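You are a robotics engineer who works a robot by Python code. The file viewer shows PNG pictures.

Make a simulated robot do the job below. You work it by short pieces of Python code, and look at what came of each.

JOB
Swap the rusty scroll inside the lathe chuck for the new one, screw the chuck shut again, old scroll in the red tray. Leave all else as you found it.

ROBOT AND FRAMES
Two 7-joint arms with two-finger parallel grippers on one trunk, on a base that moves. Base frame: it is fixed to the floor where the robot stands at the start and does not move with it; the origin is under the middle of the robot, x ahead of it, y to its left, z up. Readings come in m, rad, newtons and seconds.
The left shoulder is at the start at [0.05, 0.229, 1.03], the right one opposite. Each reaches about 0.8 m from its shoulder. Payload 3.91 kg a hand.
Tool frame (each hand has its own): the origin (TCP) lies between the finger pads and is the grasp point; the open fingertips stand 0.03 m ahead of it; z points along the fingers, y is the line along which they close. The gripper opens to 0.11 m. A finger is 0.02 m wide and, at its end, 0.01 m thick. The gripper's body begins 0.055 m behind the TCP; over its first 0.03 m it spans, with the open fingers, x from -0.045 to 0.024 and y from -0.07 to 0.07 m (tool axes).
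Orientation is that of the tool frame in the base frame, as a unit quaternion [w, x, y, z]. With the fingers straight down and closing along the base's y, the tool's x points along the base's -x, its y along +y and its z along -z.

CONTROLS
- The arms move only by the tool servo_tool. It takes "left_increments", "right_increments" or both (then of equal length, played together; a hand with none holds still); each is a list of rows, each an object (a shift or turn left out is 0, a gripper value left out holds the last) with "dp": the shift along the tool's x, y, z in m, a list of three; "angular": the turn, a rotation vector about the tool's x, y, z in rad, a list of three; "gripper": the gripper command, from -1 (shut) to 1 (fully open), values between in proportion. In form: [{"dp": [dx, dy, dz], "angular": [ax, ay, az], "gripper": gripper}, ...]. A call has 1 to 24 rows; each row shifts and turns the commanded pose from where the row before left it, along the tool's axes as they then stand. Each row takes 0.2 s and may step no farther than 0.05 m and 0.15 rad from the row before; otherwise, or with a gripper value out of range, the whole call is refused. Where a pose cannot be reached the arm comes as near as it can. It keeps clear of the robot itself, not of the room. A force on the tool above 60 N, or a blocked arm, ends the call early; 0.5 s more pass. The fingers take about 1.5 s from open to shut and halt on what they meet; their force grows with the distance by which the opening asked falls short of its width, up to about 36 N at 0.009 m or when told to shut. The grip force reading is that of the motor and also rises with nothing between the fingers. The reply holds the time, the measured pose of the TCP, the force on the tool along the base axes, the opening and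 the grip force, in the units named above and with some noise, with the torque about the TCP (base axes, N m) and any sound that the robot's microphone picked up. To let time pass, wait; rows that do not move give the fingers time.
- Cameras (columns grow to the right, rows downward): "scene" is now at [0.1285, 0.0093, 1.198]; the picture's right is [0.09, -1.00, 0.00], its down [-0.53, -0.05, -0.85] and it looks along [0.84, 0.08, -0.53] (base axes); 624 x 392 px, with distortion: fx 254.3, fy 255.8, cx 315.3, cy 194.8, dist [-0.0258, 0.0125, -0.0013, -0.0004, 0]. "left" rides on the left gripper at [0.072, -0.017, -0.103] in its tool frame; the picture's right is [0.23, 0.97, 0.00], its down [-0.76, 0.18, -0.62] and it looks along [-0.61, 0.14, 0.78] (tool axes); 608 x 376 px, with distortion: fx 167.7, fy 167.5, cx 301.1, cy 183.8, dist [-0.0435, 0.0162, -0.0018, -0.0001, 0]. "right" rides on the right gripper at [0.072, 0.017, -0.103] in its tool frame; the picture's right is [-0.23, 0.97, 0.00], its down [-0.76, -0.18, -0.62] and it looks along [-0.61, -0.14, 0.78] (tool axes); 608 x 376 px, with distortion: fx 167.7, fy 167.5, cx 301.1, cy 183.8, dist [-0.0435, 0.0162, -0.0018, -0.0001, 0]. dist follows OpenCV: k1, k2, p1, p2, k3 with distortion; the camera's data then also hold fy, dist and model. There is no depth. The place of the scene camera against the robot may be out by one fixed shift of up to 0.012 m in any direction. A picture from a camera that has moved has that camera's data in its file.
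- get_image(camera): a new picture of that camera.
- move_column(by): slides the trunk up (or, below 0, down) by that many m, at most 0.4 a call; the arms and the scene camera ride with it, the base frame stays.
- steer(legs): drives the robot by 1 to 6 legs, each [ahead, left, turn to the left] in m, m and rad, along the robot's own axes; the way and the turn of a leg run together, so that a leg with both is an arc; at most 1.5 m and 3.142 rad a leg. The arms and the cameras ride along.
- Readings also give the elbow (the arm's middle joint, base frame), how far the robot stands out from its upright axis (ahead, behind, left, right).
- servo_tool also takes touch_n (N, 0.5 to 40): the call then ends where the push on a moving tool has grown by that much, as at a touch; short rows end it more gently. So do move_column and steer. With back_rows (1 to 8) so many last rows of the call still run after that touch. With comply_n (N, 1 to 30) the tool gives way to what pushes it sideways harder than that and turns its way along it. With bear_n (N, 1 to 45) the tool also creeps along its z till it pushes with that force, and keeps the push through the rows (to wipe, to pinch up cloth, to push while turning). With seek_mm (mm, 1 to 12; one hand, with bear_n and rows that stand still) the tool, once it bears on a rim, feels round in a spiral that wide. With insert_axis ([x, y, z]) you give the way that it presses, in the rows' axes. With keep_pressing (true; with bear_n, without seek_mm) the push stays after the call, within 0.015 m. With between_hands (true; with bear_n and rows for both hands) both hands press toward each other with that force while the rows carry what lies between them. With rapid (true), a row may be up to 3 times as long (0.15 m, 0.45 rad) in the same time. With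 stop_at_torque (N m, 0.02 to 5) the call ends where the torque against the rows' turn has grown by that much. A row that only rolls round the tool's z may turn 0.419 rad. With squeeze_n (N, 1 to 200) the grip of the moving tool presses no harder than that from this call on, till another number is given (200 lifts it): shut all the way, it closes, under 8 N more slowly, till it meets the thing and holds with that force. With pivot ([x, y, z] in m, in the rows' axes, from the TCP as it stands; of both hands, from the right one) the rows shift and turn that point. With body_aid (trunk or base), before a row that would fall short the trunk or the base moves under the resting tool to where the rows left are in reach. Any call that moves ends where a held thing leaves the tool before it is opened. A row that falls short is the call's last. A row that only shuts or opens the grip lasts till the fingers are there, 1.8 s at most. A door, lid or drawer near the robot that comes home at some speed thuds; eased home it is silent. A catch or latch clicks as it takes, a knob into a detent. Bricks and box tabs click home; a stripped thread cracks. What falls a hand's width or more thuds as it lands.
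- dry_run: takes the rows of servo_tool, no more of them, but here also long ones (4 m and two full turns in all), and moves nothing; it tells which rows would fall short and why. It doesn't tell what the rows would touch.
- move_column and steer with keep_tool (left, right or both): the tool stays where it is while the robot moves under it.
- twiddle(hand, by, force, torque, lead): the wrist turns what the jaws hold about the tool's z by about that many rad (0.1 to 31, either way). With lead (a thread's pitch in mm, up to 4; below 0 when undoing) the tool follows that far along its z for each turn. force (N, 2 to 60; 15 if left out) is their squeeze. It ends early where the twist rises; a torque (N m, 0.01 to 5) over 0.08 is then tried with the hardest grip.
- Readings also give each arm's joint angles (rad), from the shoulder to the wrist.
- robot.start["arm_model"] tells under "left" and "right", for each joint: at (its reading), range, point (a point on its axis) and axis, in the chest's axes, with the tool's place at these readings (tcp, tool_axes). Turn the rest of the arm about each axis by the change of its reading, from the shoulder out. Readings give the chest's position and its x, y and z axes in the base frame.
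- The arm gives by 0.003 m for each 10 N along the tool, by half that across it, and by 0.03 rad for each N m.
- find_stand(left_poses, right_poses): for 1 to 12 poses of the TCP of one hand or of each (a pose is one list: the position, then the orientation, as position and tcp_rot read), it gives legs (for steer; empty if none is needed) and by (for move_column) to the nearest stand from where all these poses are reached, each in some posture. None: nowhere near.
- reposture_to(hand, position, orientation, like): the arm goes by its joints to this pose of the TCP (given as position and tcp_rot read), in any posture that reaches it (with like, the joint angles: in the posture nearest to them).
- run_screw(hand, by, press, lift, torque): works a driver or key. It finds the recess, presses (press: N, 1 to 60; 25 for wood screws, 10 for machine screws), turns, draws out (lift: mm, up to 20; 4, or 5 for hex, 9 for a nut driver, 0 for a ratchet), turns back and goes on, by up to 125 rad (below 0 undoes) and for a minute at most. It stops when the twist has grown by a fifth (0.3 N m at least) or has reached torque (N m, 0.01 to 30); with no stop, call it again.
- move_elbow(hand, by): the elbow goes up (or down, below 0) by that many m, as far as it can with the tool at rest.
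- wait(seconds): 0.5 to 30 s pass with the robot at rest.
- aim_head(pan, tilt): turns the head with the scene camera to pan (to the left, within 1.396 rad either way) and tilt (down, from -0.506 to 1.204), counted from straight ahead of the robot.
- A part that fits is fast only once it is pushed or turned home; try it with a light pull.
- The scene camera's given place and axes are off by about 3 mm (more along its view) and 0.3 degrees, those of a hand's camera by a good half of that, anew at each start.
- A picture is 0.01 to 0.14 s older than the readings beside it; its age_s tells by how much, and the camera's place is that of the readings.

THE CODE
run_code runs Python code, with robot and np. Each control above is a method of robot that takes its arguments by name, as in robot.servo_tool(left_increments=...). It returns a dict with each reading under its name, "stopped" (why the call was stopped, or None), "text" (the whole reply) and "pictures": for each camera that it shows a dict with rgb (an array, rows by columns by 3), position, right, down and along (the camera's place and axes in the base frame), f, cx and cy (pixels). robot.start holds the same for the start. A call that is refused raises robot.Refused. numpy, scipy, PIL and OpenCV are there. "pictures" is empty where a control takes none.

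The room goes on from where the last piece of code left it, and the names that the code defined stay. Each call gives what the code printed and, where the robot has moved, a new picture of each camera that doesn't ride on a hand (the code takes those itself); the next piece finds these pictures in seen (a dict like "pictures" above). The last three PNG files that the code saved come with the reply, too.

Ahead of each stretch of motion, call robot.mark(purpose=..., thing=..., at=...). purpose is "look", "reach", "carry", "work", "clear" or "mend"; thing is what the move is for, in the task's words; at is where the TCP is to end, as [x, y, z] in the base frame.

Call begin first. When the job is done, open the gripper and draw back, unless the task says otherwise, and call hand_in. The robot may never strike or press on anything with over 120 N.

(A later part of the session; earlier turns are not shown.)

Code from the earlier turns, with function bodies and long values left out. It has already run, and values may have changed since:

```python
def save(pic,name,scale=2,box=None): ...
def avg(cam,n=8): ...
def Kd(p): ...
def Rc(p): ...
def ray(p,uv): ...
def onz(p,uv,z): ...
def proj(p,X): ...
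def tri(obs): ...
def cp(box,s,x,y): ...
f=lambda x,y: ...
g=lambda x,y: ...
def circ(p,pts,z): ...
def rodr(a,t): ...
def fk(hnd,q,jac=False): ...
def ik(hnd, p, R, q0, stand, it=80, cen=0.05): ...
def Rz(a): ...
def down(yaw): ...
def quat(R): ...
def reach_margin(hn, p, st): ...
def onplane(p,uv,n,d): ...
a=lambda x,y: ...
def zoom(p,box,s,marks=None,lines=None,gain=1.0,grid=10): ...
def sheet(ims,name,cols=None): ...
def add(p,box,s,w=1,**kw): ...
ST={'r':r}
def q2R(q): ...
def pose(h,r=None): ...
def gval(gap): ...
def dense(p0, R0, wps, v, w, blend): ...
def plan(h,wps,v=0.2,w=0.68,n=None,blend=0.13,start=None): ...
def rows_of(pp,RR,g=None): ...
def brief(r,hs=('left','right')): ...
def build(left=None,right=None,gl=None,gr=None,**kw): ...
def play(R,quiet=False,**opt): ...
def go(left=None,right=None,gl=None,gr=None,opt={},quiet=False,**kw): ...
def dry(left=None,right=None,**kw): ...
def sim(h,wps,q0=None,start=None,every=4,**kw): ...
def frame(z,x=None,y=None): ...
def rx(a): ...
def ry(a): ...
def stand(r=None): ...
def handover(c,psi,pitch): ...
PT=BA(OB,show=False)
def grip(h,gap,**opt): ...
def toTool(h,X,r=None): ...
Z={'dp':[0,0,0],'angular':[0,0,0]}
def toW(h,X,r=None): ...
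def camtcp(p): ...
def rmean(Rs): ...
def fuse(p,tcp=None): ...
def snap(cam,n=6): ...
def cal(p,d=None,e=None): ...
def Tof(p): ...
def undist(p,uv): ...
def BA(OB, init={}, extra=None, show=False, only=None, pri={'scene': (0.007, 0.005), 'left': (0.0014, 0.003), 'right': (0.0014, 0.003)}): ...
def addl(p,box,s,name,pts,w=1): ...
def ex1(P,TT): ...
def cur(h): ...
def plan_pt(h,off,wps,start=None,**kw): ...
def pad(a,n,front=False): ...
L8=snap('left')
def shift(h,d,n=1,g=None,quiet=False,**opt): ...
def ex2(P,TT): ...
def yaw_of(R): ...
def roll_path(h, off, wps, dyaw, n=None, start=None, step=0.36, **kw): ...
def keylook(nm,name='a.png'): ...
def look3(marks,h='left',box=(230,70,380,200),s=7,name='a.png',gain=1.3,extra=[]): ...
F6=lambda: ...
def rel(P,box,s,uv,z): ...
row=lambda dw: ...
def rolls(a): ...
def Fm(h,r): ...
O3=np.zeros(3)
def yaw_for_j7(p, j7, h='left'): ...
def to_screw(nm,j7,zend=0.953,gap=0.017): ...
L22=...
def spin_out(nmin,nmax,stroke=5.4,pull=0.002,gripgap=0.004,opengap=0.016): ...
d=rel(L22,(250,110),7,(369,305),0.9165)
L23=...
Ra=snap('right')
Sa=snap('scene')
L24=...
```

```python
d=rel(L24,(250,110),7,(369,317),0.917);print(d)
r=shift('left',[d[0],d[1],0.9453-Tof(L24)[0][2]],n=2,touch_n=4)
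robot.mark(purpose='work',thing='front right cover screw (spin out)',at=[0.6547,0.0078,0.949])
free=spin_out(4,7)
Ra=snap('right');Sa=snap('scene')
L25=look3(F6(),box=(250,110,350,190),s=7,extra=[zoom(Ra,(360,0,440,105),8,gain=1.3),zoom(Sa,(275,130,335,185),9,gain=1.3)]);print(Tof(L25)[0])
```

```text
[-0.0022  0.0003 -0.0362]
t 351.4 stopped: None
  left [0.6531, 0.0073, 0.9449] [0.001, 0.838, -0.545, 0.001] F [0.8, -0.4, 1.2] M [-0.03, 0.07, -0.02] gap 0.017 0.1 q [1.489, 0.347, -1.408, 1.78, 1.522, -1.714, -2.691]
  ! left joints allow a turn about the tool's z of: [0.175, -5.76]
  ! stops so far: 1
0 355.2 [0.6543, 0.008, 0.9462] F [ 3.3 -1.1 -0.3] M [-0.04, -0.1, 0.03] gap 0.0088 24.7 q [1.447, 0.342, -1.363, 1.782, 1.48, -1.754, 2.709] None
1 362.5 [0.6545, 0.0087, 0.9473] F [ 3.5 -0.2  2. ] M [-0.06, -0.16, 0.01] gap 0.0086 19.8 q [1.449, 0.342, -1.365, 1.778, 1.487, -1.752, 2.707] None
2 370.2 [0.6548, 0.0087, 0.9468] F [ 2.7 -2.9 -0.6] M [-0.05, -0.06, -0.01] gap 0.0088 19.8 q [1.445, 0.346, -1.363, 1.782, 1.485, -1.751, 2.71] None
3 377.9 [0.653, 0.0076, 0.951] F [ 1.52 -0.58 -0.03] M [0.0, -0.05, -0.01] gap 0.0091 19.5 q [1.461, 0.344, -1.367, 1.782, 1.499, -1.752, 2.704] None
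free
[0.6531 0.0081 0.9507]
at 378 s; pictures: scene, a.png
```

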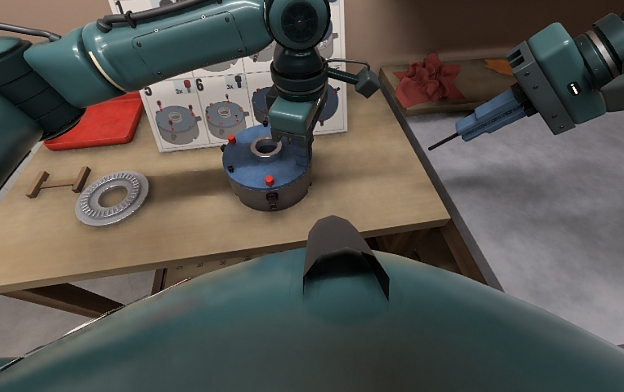

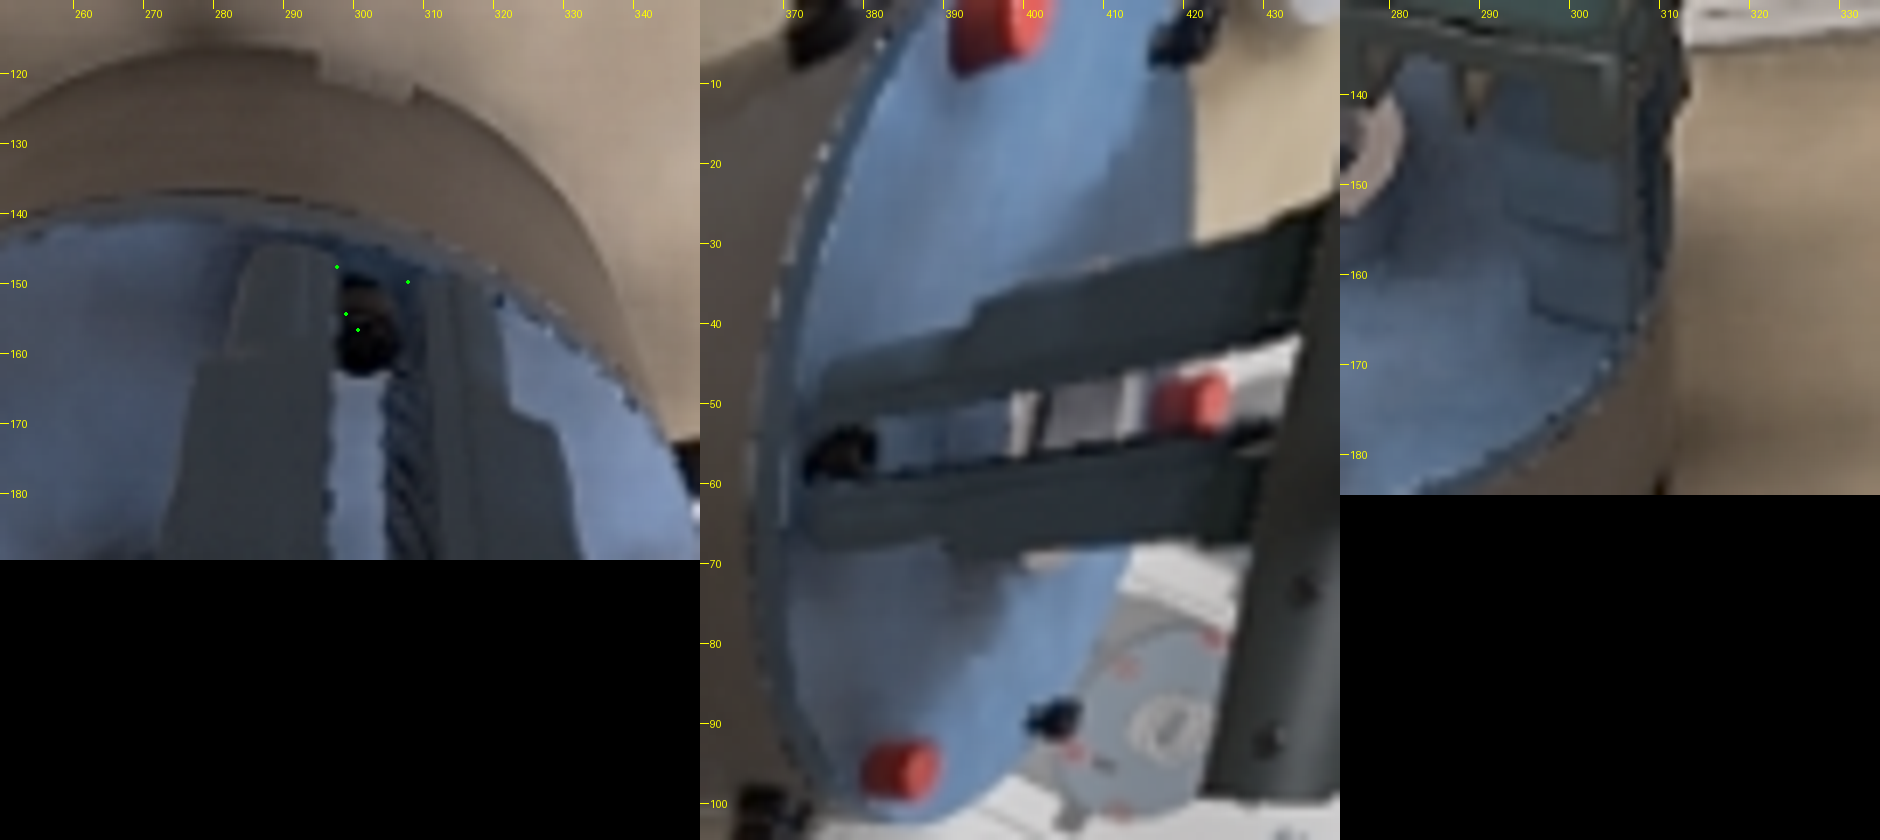

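```python
CC=np.mean(F6(),0)[:2];print(CC)
robot.mark(purpose='clear',thing='front right cover screw',at=[0.6547,0.0078,0.968])
r=play({'left_increments':[{'dp':[0,0,0.002]},Z,{'gripper':gval(0.017)}]},quiet=True)
robot.mark(purpose='reach',thing='chuck cover',at=[CC[0],CC[1],0.946])
t,R=cur('left')
pp,RR=plan('left',[(np.r_[t[:2],0.978],R),(np.r_[CC,0.982],down(0)),(np.r_[CC,0.966],down(0))],start=(t,R),v=0.08)
rows=rows_of(pp,RR)
for i,x in enumerate(rows): x['gripper']=gval(0.017 if i<2 else 0.068)
r=play({'left_increments':rows})
L26=snap('left');Ra=snap('right');S26=snap('scene')
def circle3(c,rad,z,n=72,a0=0,a1=360): 
    a=np.radians(np.linspace(a0,a1,n));return np.c_[c[0]+rad*np.cos(a),c[1]+rad*np.sin(a),np.full(n,z)]
sheet([zoom(L26,(190,30,420,210),7,marks=proj(cal(L26),np.r_[F6(),circle3(CC,0.027,0.9297,24),circle3(CC,0.080,0.9137,36)]))],'a.png')
sheet([zoom(L8,(350,135,435,195),12,marks=proj(cal(L8),[PT[k] for k in ['h1','h2','h3']])),zoom(S26,(15,160,105,230),10,marks=proj(cal(S26),[PT[k] for k in ['h1','h2','h3']]))],'b.png')
print(Tof(L26)[0])
```

```text
[0.6914 0.0696]
t 381.9 stopped: None
  left [0.6922, 0.0715, 0.9661] [-0.003, -0.002, 1.0, -0.003] F [-0.3, -0.3, 0.4] M [-0.02, -0.01, 0.01] gap 0.0677 0.1 q [1.51, 0.531, -1.368, 1.789, 1.564, -1.745, 1.438]
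  ! left joints allow a turn about the tool's z of: [4.363, -1.571]
  ! stops so far: 1
[0.6918 0.0715 0.9658]
at 382 s; pictures: scene, a.png, b.png
```

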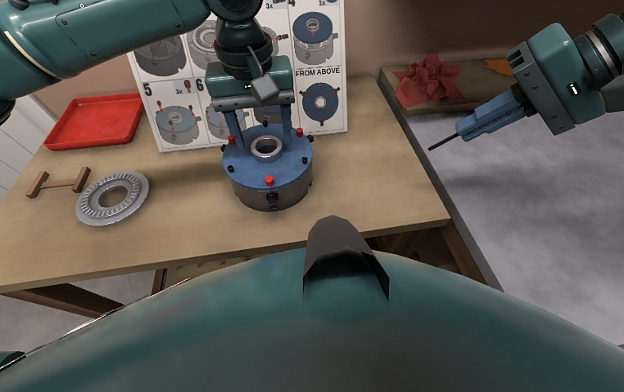

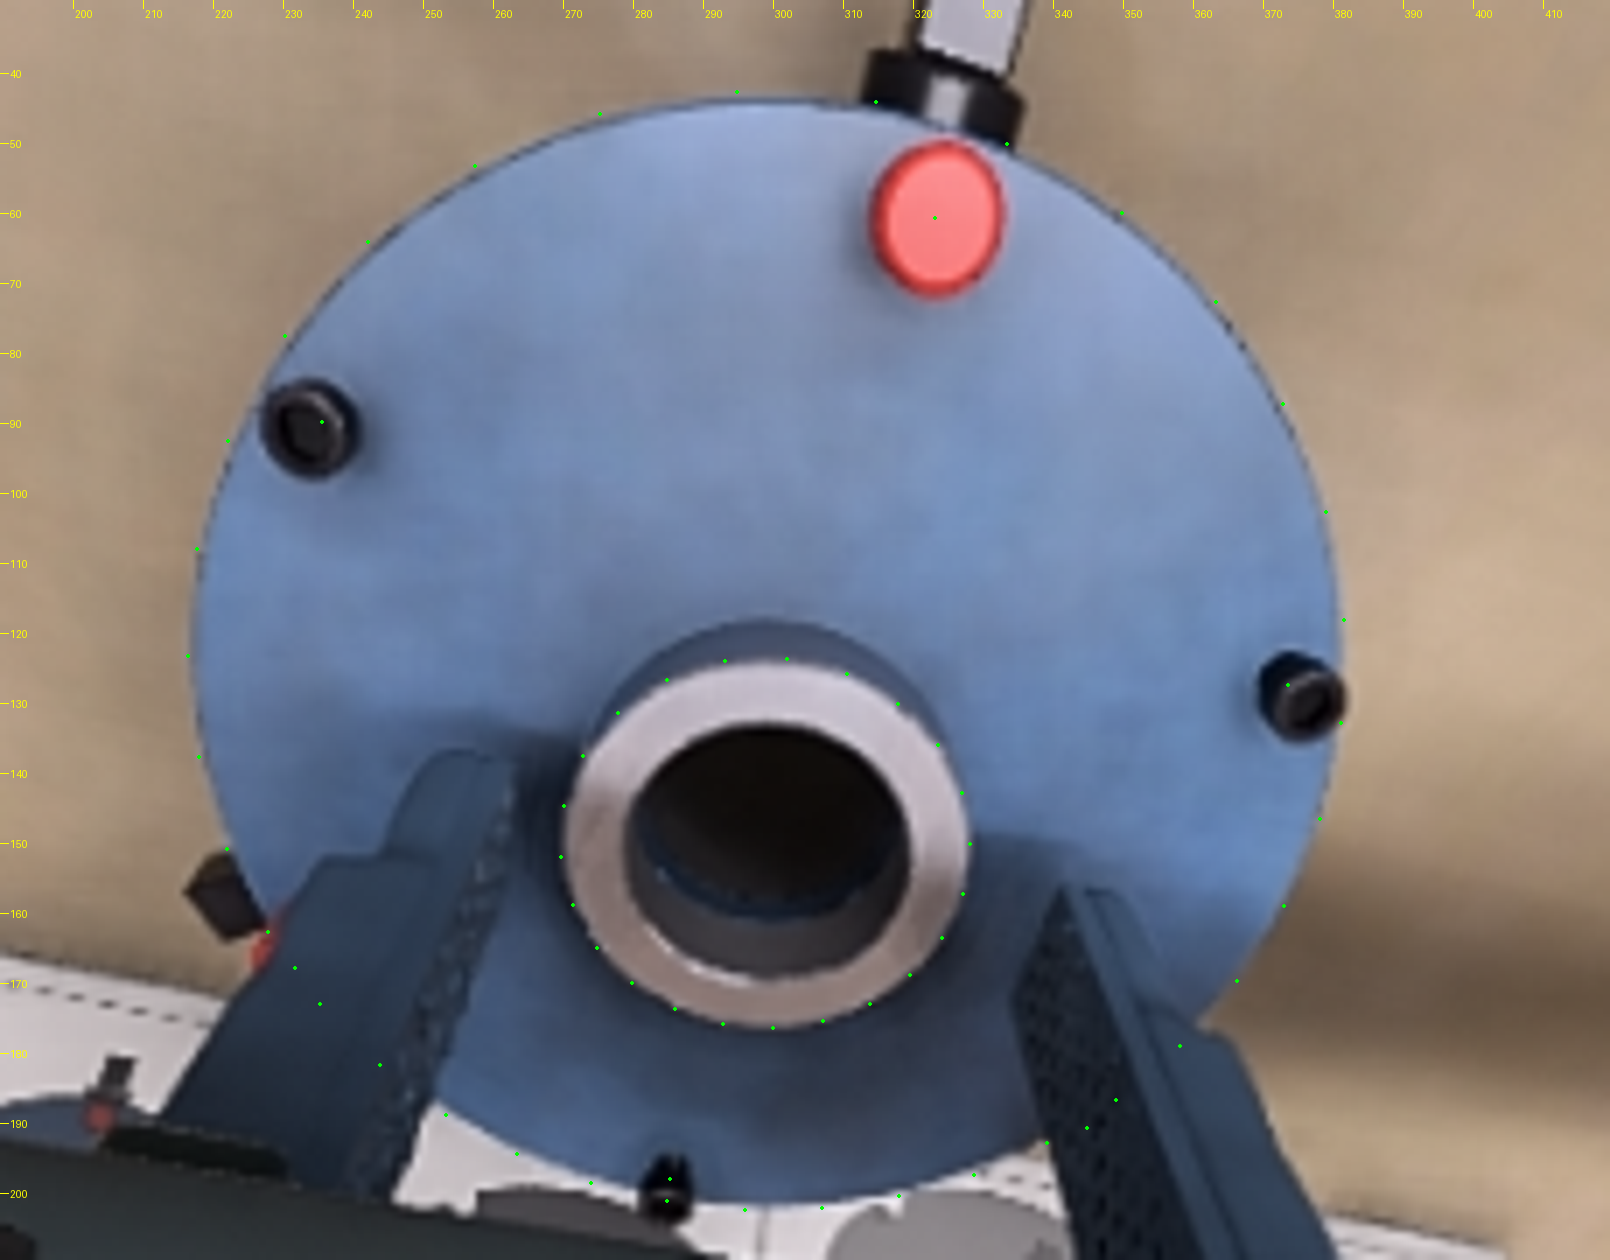

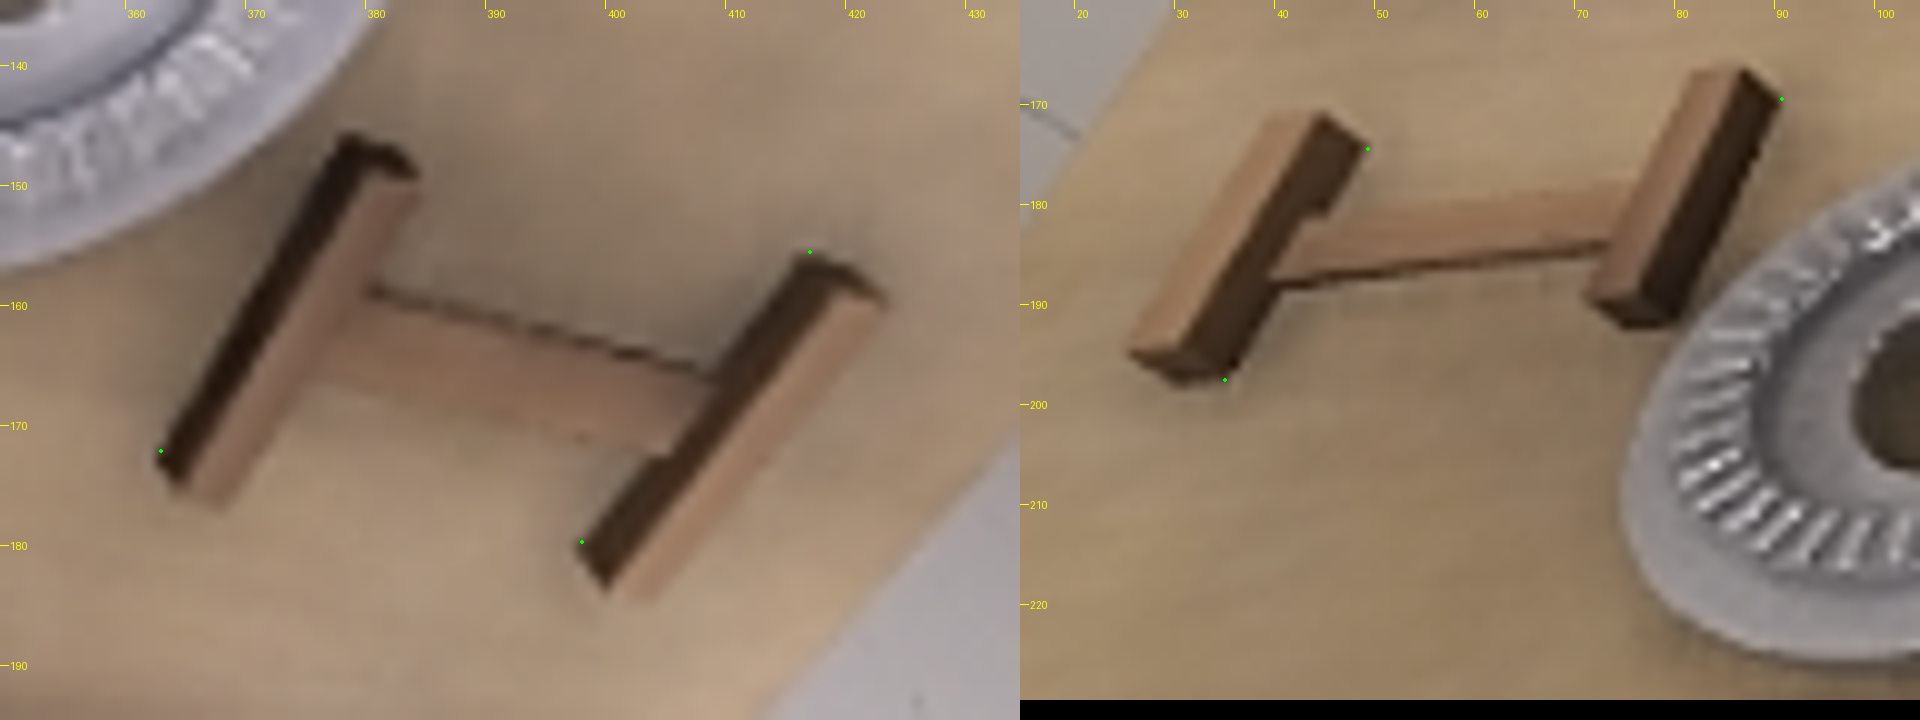

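```python
for a_,b_ in [((180,492),(722,67)),((420,180),(562,294)),((605,594),(302,112)),((888,302),(106,352)),((157,459),(761,100)),((575,547),(347,149))]:
    print(tri([(cal(L8),cp((350,135),12,*a_)),(cal(S26),cp((15,160),10,*b_))]))
t,R=Tof(L26)
pp,RR=plan('left',[(np.r_[CC+[0.0001,0.0002],0.946],down(0))],start=(t,R),v=0.05,blend=0.06)
r=play({'left_increments':rows_of(pp,RR)+[Z,{'gripper':-1}]})
L27=snap('left');print(Tof(L27))
robot.mark(purpose='work',thing='chuck cover (try with a light lift)',at=[CC[0],CC[1],0.952])
r=play({'left_increments':[{'dp':[0,0,-0.0015]}]*4+[Z,Z]},touch_n=20);print(Fm('left',r))
L28=snap('left');Ra=snap('right');S28=snap('scene');print(Tof(L28)[0])
sheet([zoom(L28,(190,30,420,210),4),zoom(Ra,(330,0,440,115),7,gain=1.3)],'a.png')
sheet([zoom(S28,(210,110,325,215),10,gain=1.3)],'b.png')
```

```text
(array([0.7807, 0.4449, 0.8488]), [array([ 0.23, -0.06]), array([ 0.24, -0.1 ])])
(array([0.7206, 0.4518, 0.8515]), [array([ 0.48, -0.07]), array([ 0.51, -0.13])])
(array([0.785 , 0.5282, 0.8457]), [array([0.17, 0.01]), array([ 0.22, -0.02])])
(array([0.7229, 0.5346, 0.8483]), [array([0.14, 0.02]), array([ 0.18, -0.01])])
(array([0.7821, 0.4453, 0.8373]), [array([ 0.31, -0.09]), array([ 0.32, -0.15])])
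(array([0.7822, 0.5253, 0.8368]), [array([0.32, 0.  ]), array([ 0.4 , -0.06])])
t 383.9 stopped: None
  left [0.6903, 0.0688, 0.9468] [0.002, 0.001, 1.0, 0.002] F [-0.2, 2.8, 0.6] M [-0.07, 0.02, 0.02] gap 0.0524 35.5 q [1.478, 0.525, -1.393, 1.799, 1.518, -1.719, 1.44]
  ! left joints allow a turn about the tool's z of: [4.363, -1.571]
  ! stops so far: 1
(array([0.6905, 0.069 , 0.9466]), array([[-1.    ,  0.0028,  0.0047],
       [ 0.0028,  1.    ,  0.0037],
       [-0.0047,  0.0037, -1.    ]]))
t 385.3 stopped: None
  left [0.6902, 0.069, 0.9475] [0.0, 0.003, 1.0, 0.003] F [0.1, 0.9, -13.0] M [-0.02, -0.03, -0.02] gap 0.0524 36.2 q [1.482, 0.522, -1.391, 1.798, 1.522, -1.724, 1.442]
  ! left joints allow a turn about the tool's z of: [4.363, -1.571]
  ! stops so far: 1
[  0.17   0.42 -13.45]
[0.6907 0.0685 0.9475]
at 385 s; pictures: scene, a.png, b.png
```

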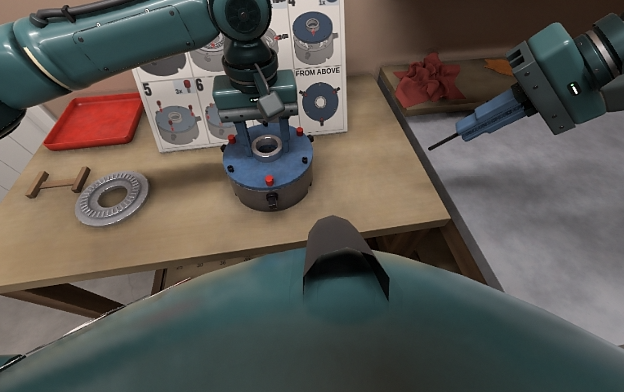

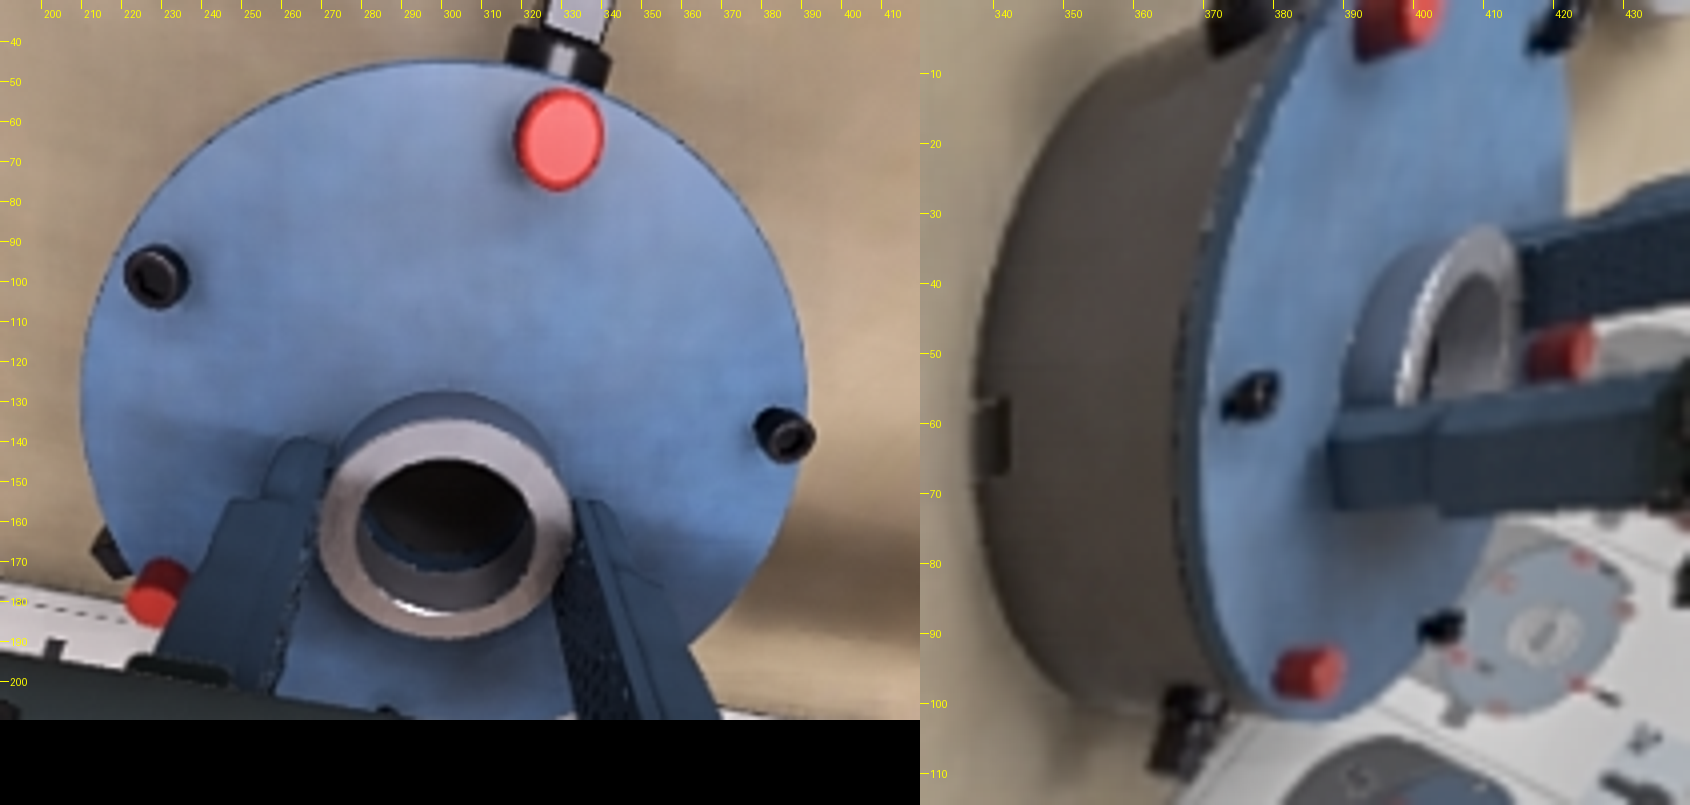

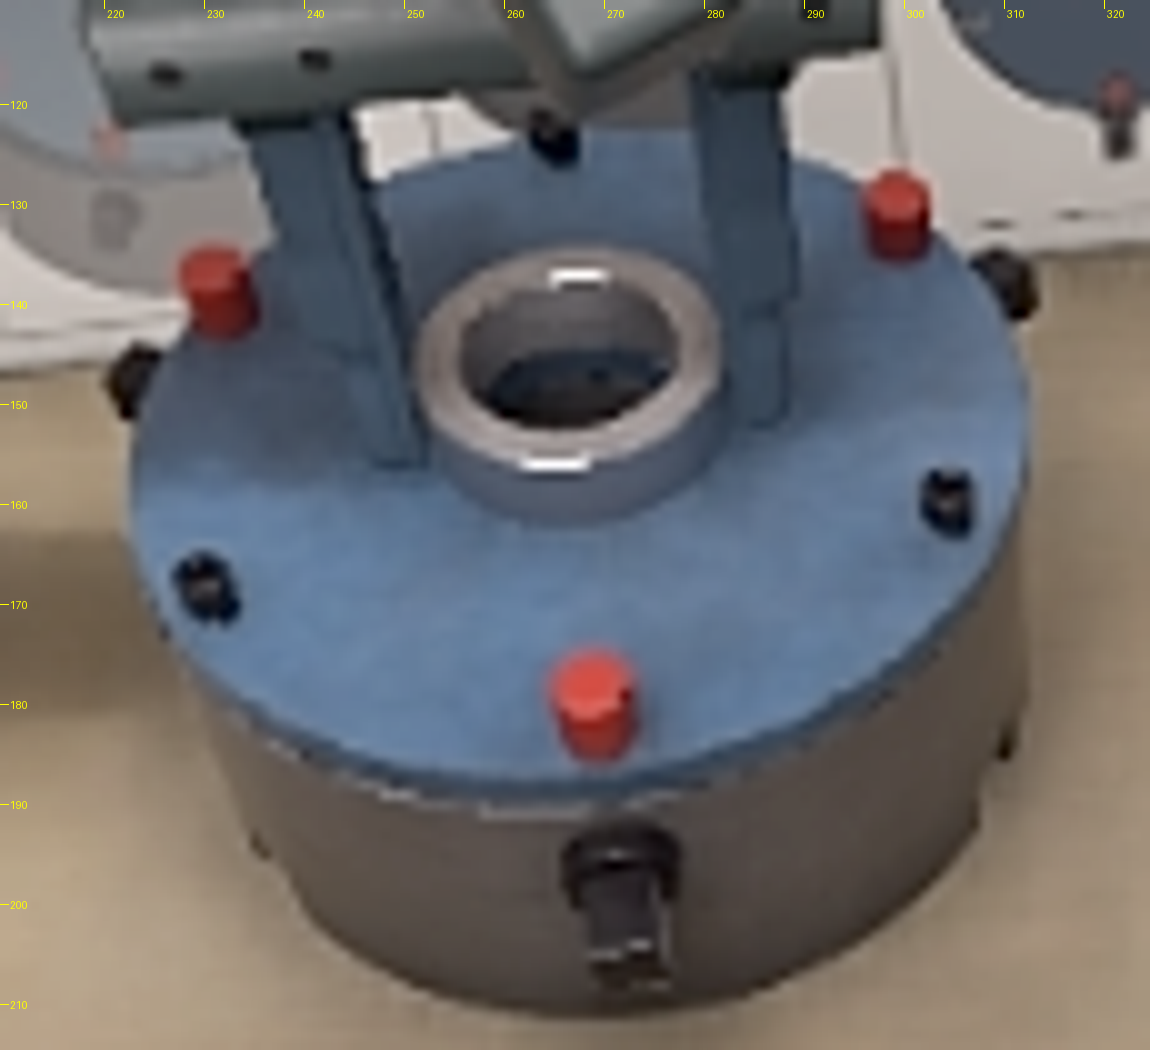

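```python
r=play({'left_increments':[{'dp':[0,0,-0.002]}]*3+[Z,Z]},touch_n=8);print(Fm('left',r))
L29=snap('left');Ra=snap('right');S29=snap('scene');print(Tof(L29)[0])
sheet([zoom(L29,(190,30,420,210),4),zoom(Ra,(330,0,440,115),7,gain=1.3)],'a.png')
sheet([zoom(S29,(210,110,325,215),10,gain=1.3)],'b.png')
```

```text
t 386.5 stopped: None
  left [0.6906, 0.068, 0.9582] [0.001, 0.002, 1.0, 0.002] F [0.1, 0.4, -13.3] M [-0.01, 0.03, -0.04] gap 0.0524 35.7 q [1.497, 0.524, -1.377, 1.798, 1.539, -1.742, 1.443]
  ! left joints allow a turn about the tool's z of: [4.363, -1.571]
  ! stops so far: 1
[  0.33   0.26 -13.07]
[0.6898 0.0691 0.9583]
at 387 s; pictures: scene, a.png, b.png
```

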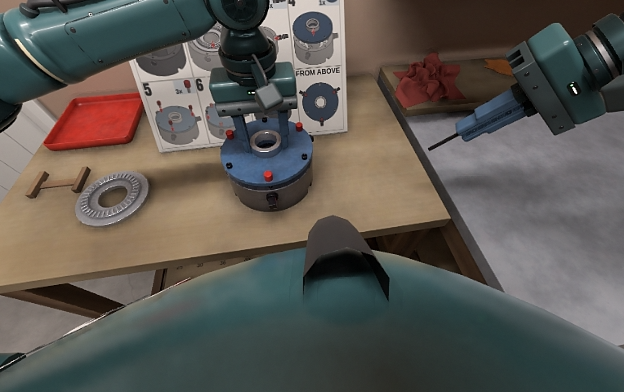

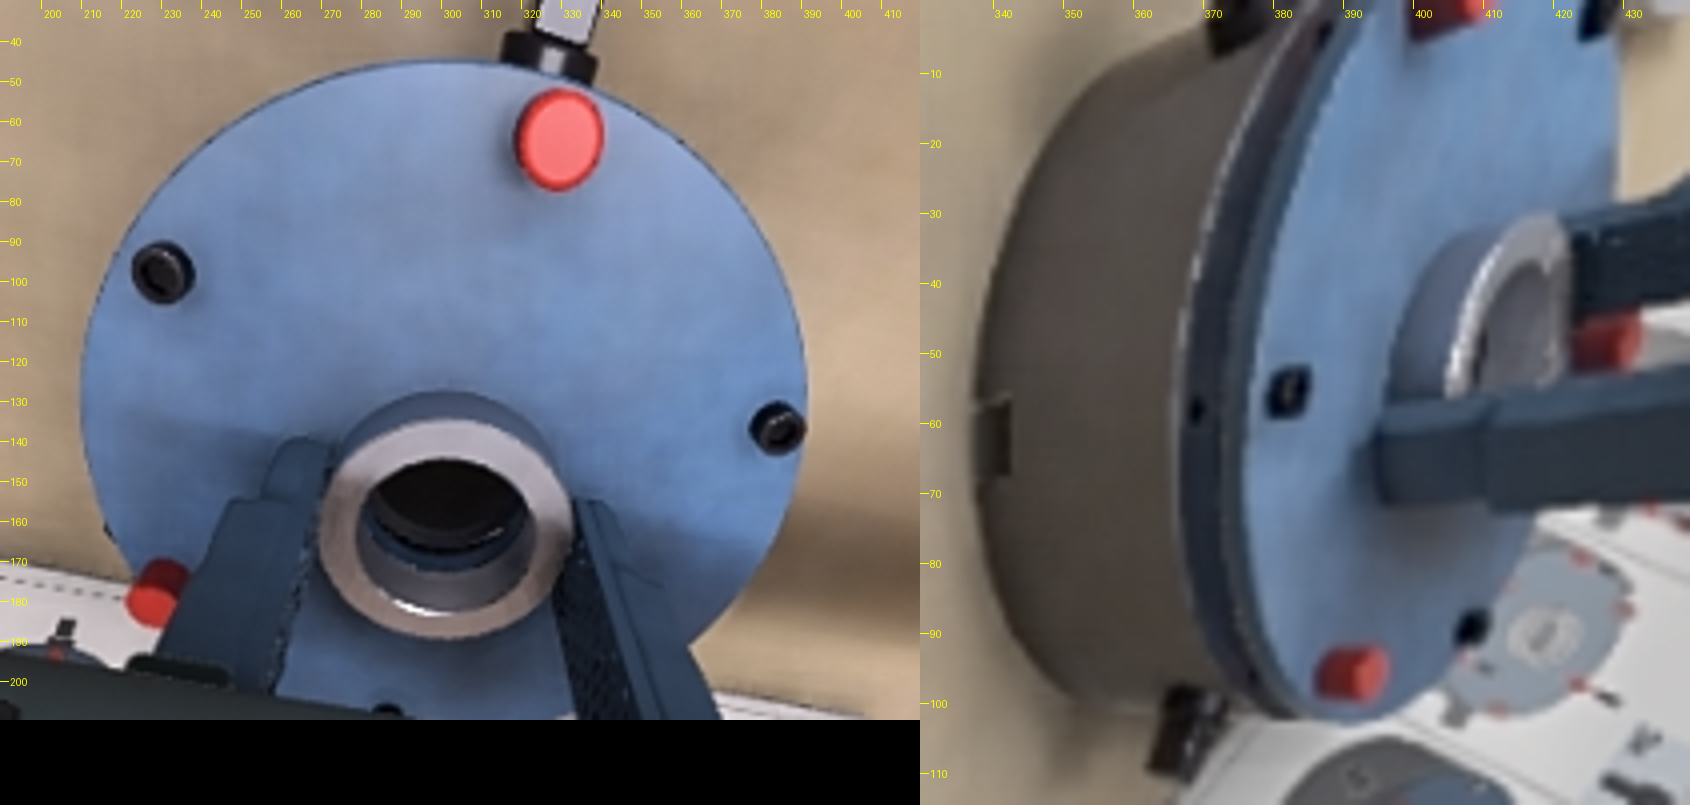

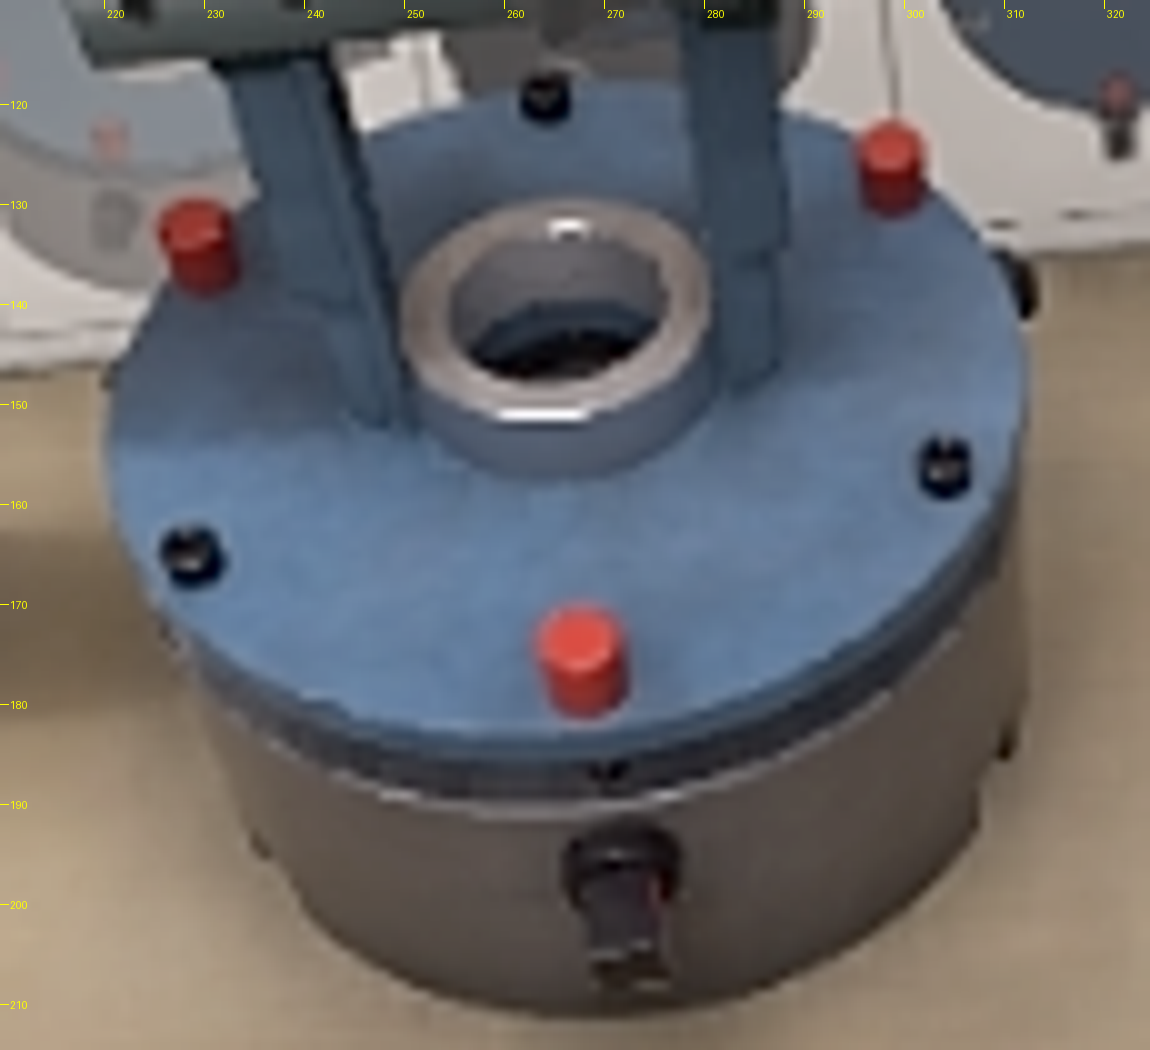

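```python
COVER_GRIP=dict(T=Tof(L27),pic=L27,pic2=L29)
REST=np.array([0.756,0.502])
robot.mark(purpose='carry',thing='chuck cover (to the wooden rest)',at=[REST[0],REST[1],0.892])
t,R=Tof(L29)
r=go(left=[(np.r_[t[:2],0.995],down(0)),(np.r_[0.72,0.30,0.995],down(17)),(np.r_[REST,0.95],down(30)),(np.r_[REST,0.915],down(30))],v=0.14,blend=0.2,start=(t,R));print(Fm('left',r))
L30=snap('left');Ra=snap('right');S30=snap('scene');print(Tof(L30)[0])
save(L30,'a.png',2.5)
sheet([zoom(S30,(0,120,150,235),8,gain=1.2)],'b.png')
sheet([zoom(S30,(210,110,325,215),10,gain=1.5),zoom(Ra,(330,0,440,115),7,gain=1.5)],'c.png')
```

```text
t 391.7 stopped: None
  left [0.7546, 0.5038, 0.9147] [-0.004, -0.262, 0.965, 0.0] F [1.1, -0.4, -13.5] M [0.02, -0.02, 0.01] gap 0.0524 36.5 q [1.304, 1.396, -1.292, 1.47, 1.525, -1.587, 0.778]
  ! left joints allow a turn about the tool's z of: [3.665, -2.094]
  ! stops so far: 1
[  1.1  -0.4 -13.5]
[0.7546 0.5037 0.9142]
at 392 s; pictures: scene, a.png, b.png, c.png
```

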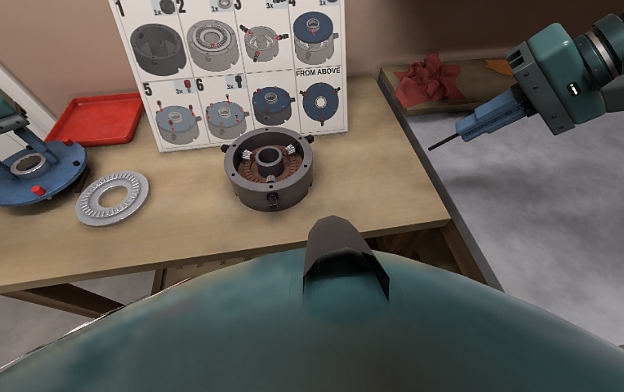

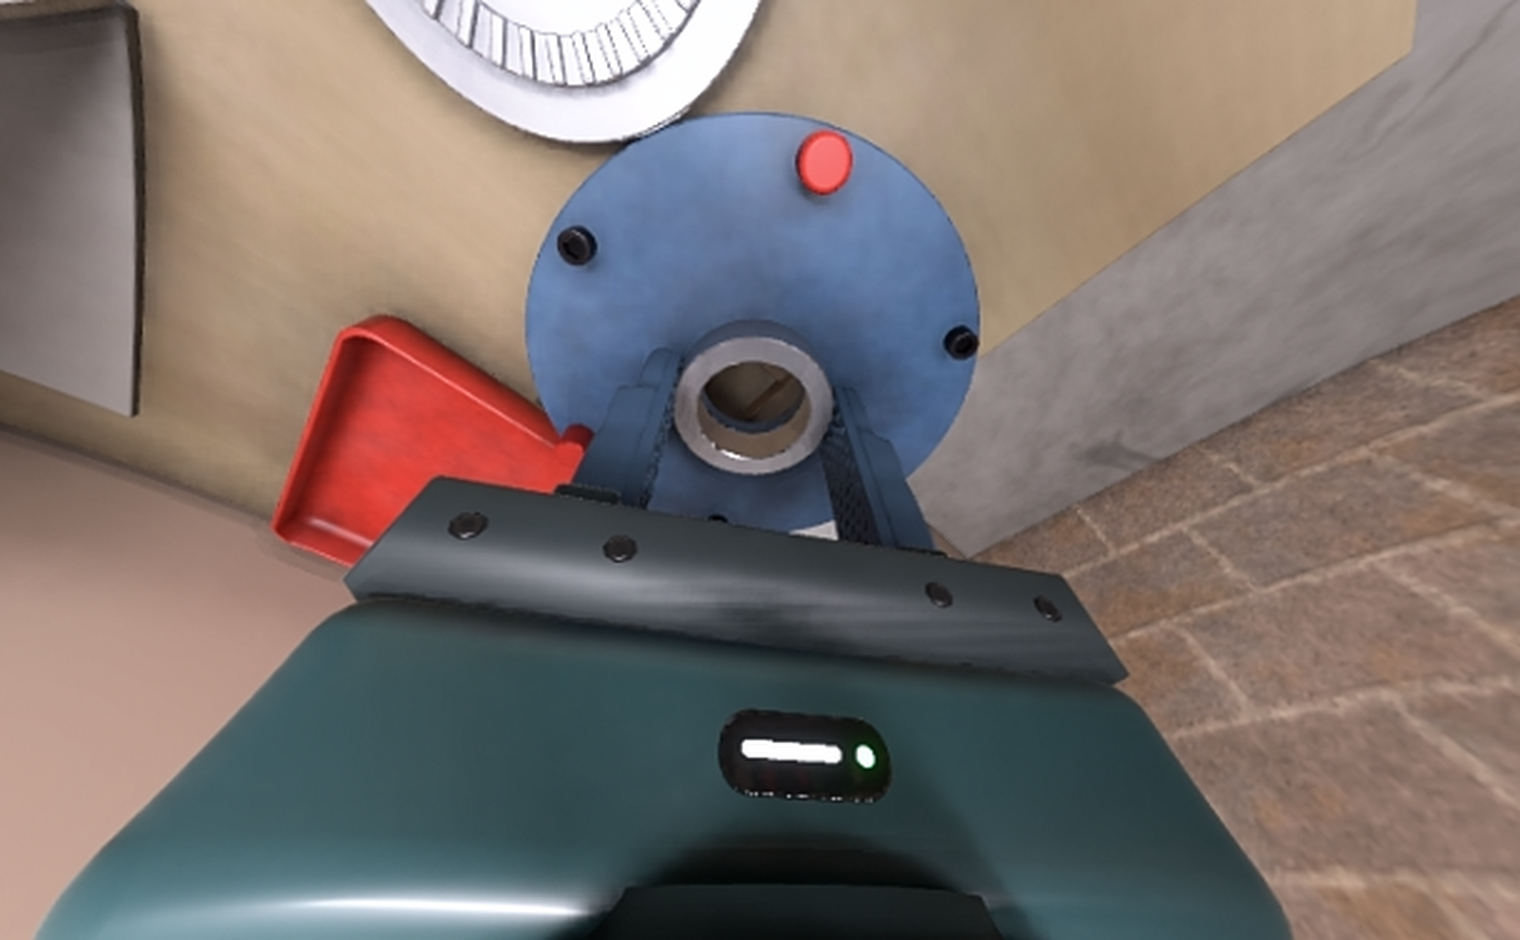

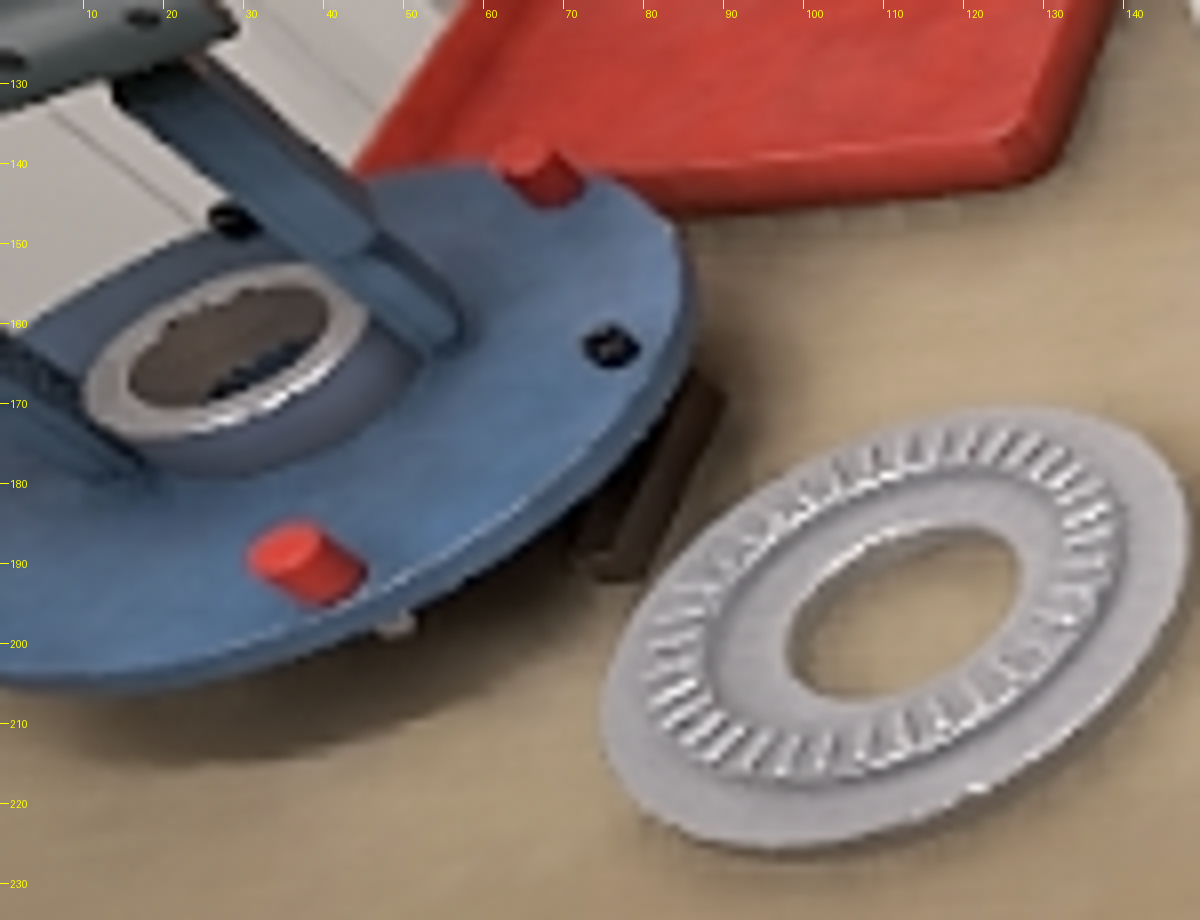

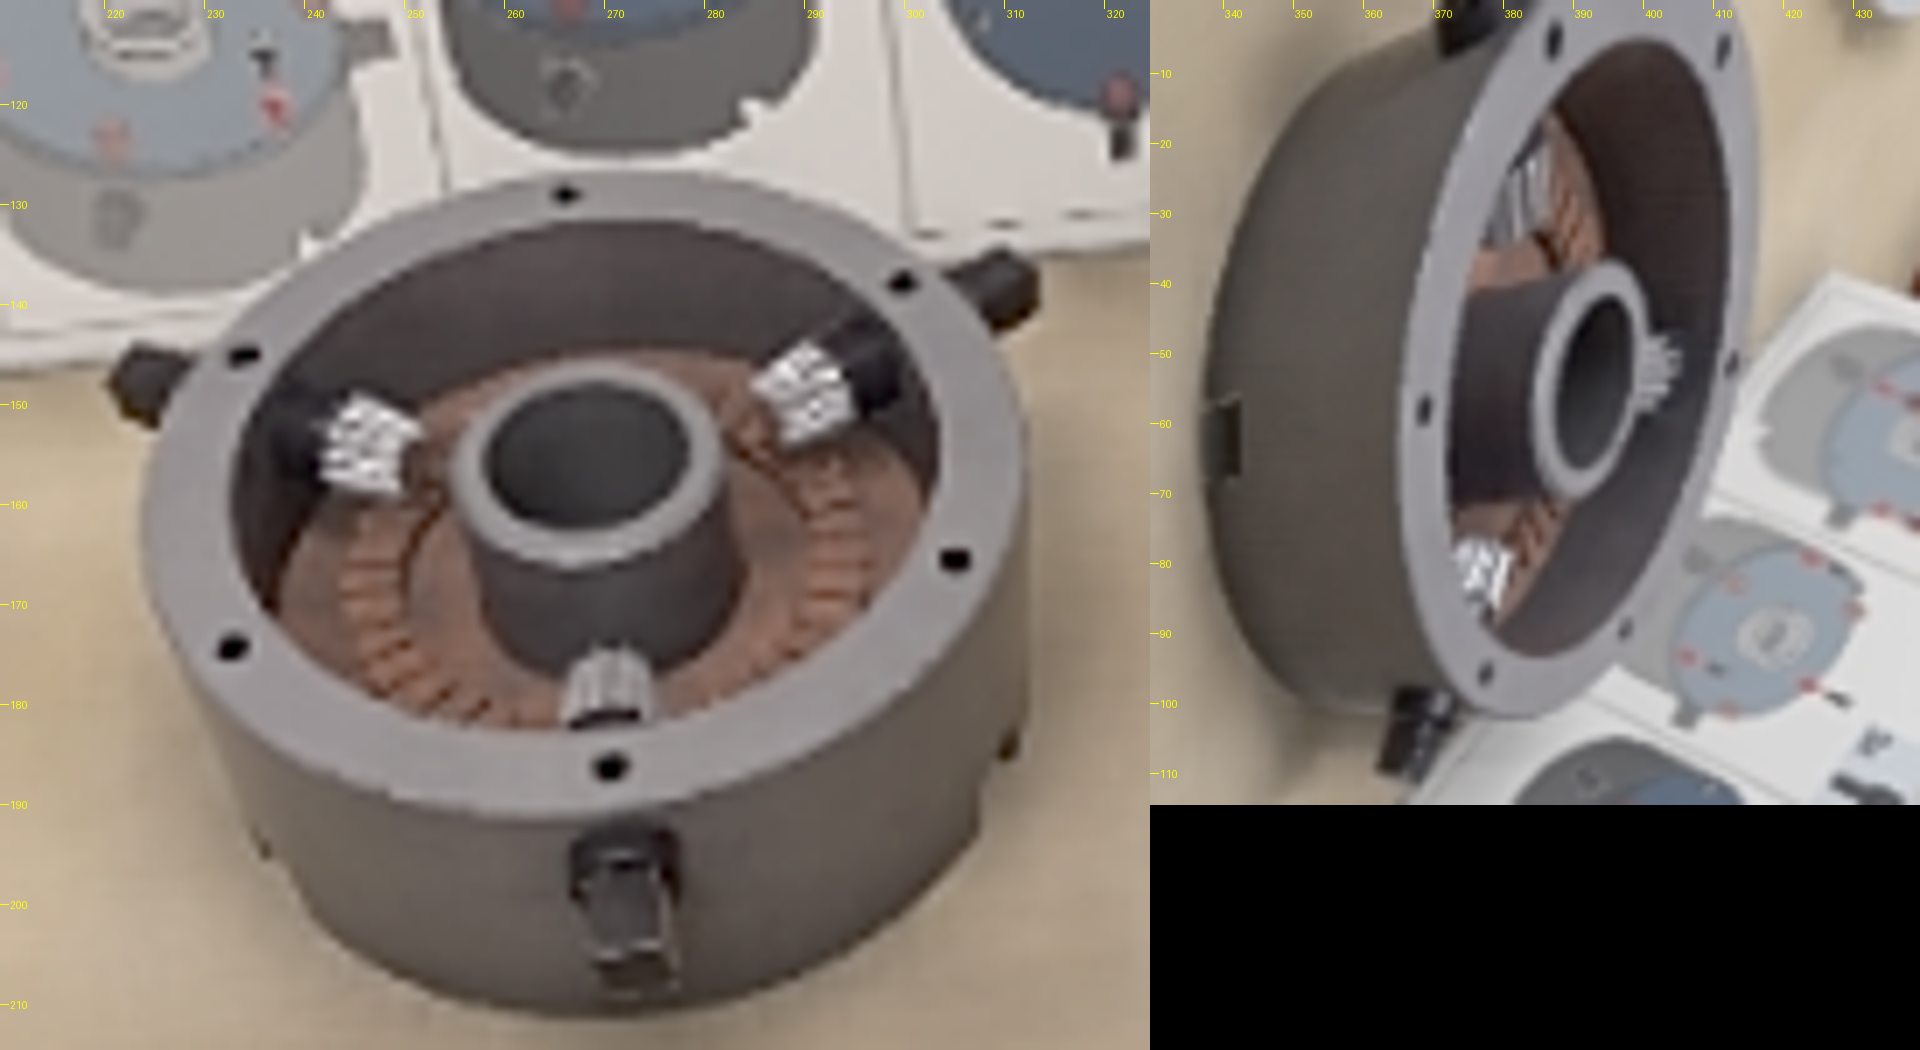

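```python
r=shift('left',[0.001,-0.001,-0.016],n=2,quiet=True)
r=shift('left',[0,0,-0.016],n=8,touch_n=10);print(Fm('left',r))
L31=snap('left');S31=snap('scene');print(Tof(L31)[0])
sheet([zoom(L31,(190,30,420,210),4),zoom(S31,(0,120,150,235),6,gain=1.2)],'a.png')
```

```text
t 395.2 stopped: stopped in row 7 (left hand): the force on the tool changed by as much as was asked; the commanded pose now lies on the row's line, as far along as the tool got
  left [0.7562, 0.5011, 0.8924] [-0.001, -0.262, 0.965, 0.001] F [0.7, 2.1, -8.5] M [0.06, -0.09, 0.05] gap 0.0524 35.7 q [1.262, 1.389, -1.288, 1.473, 1.518, -1.546, 0.789]
  ! left joints allow a turn about the tool's z of: [3.665, -2.094]
  ! stops so far: 1
  ! stopped in row 7 (left hand): the force on the tool changed by as much as was asked; the commanded pose now lies on the row's line, as far along as the tool got
[ 0.7  2.1 -8.5]
[0.7564 0.5009 0.8924]
at 395 s; pictures: scene, a.png
```

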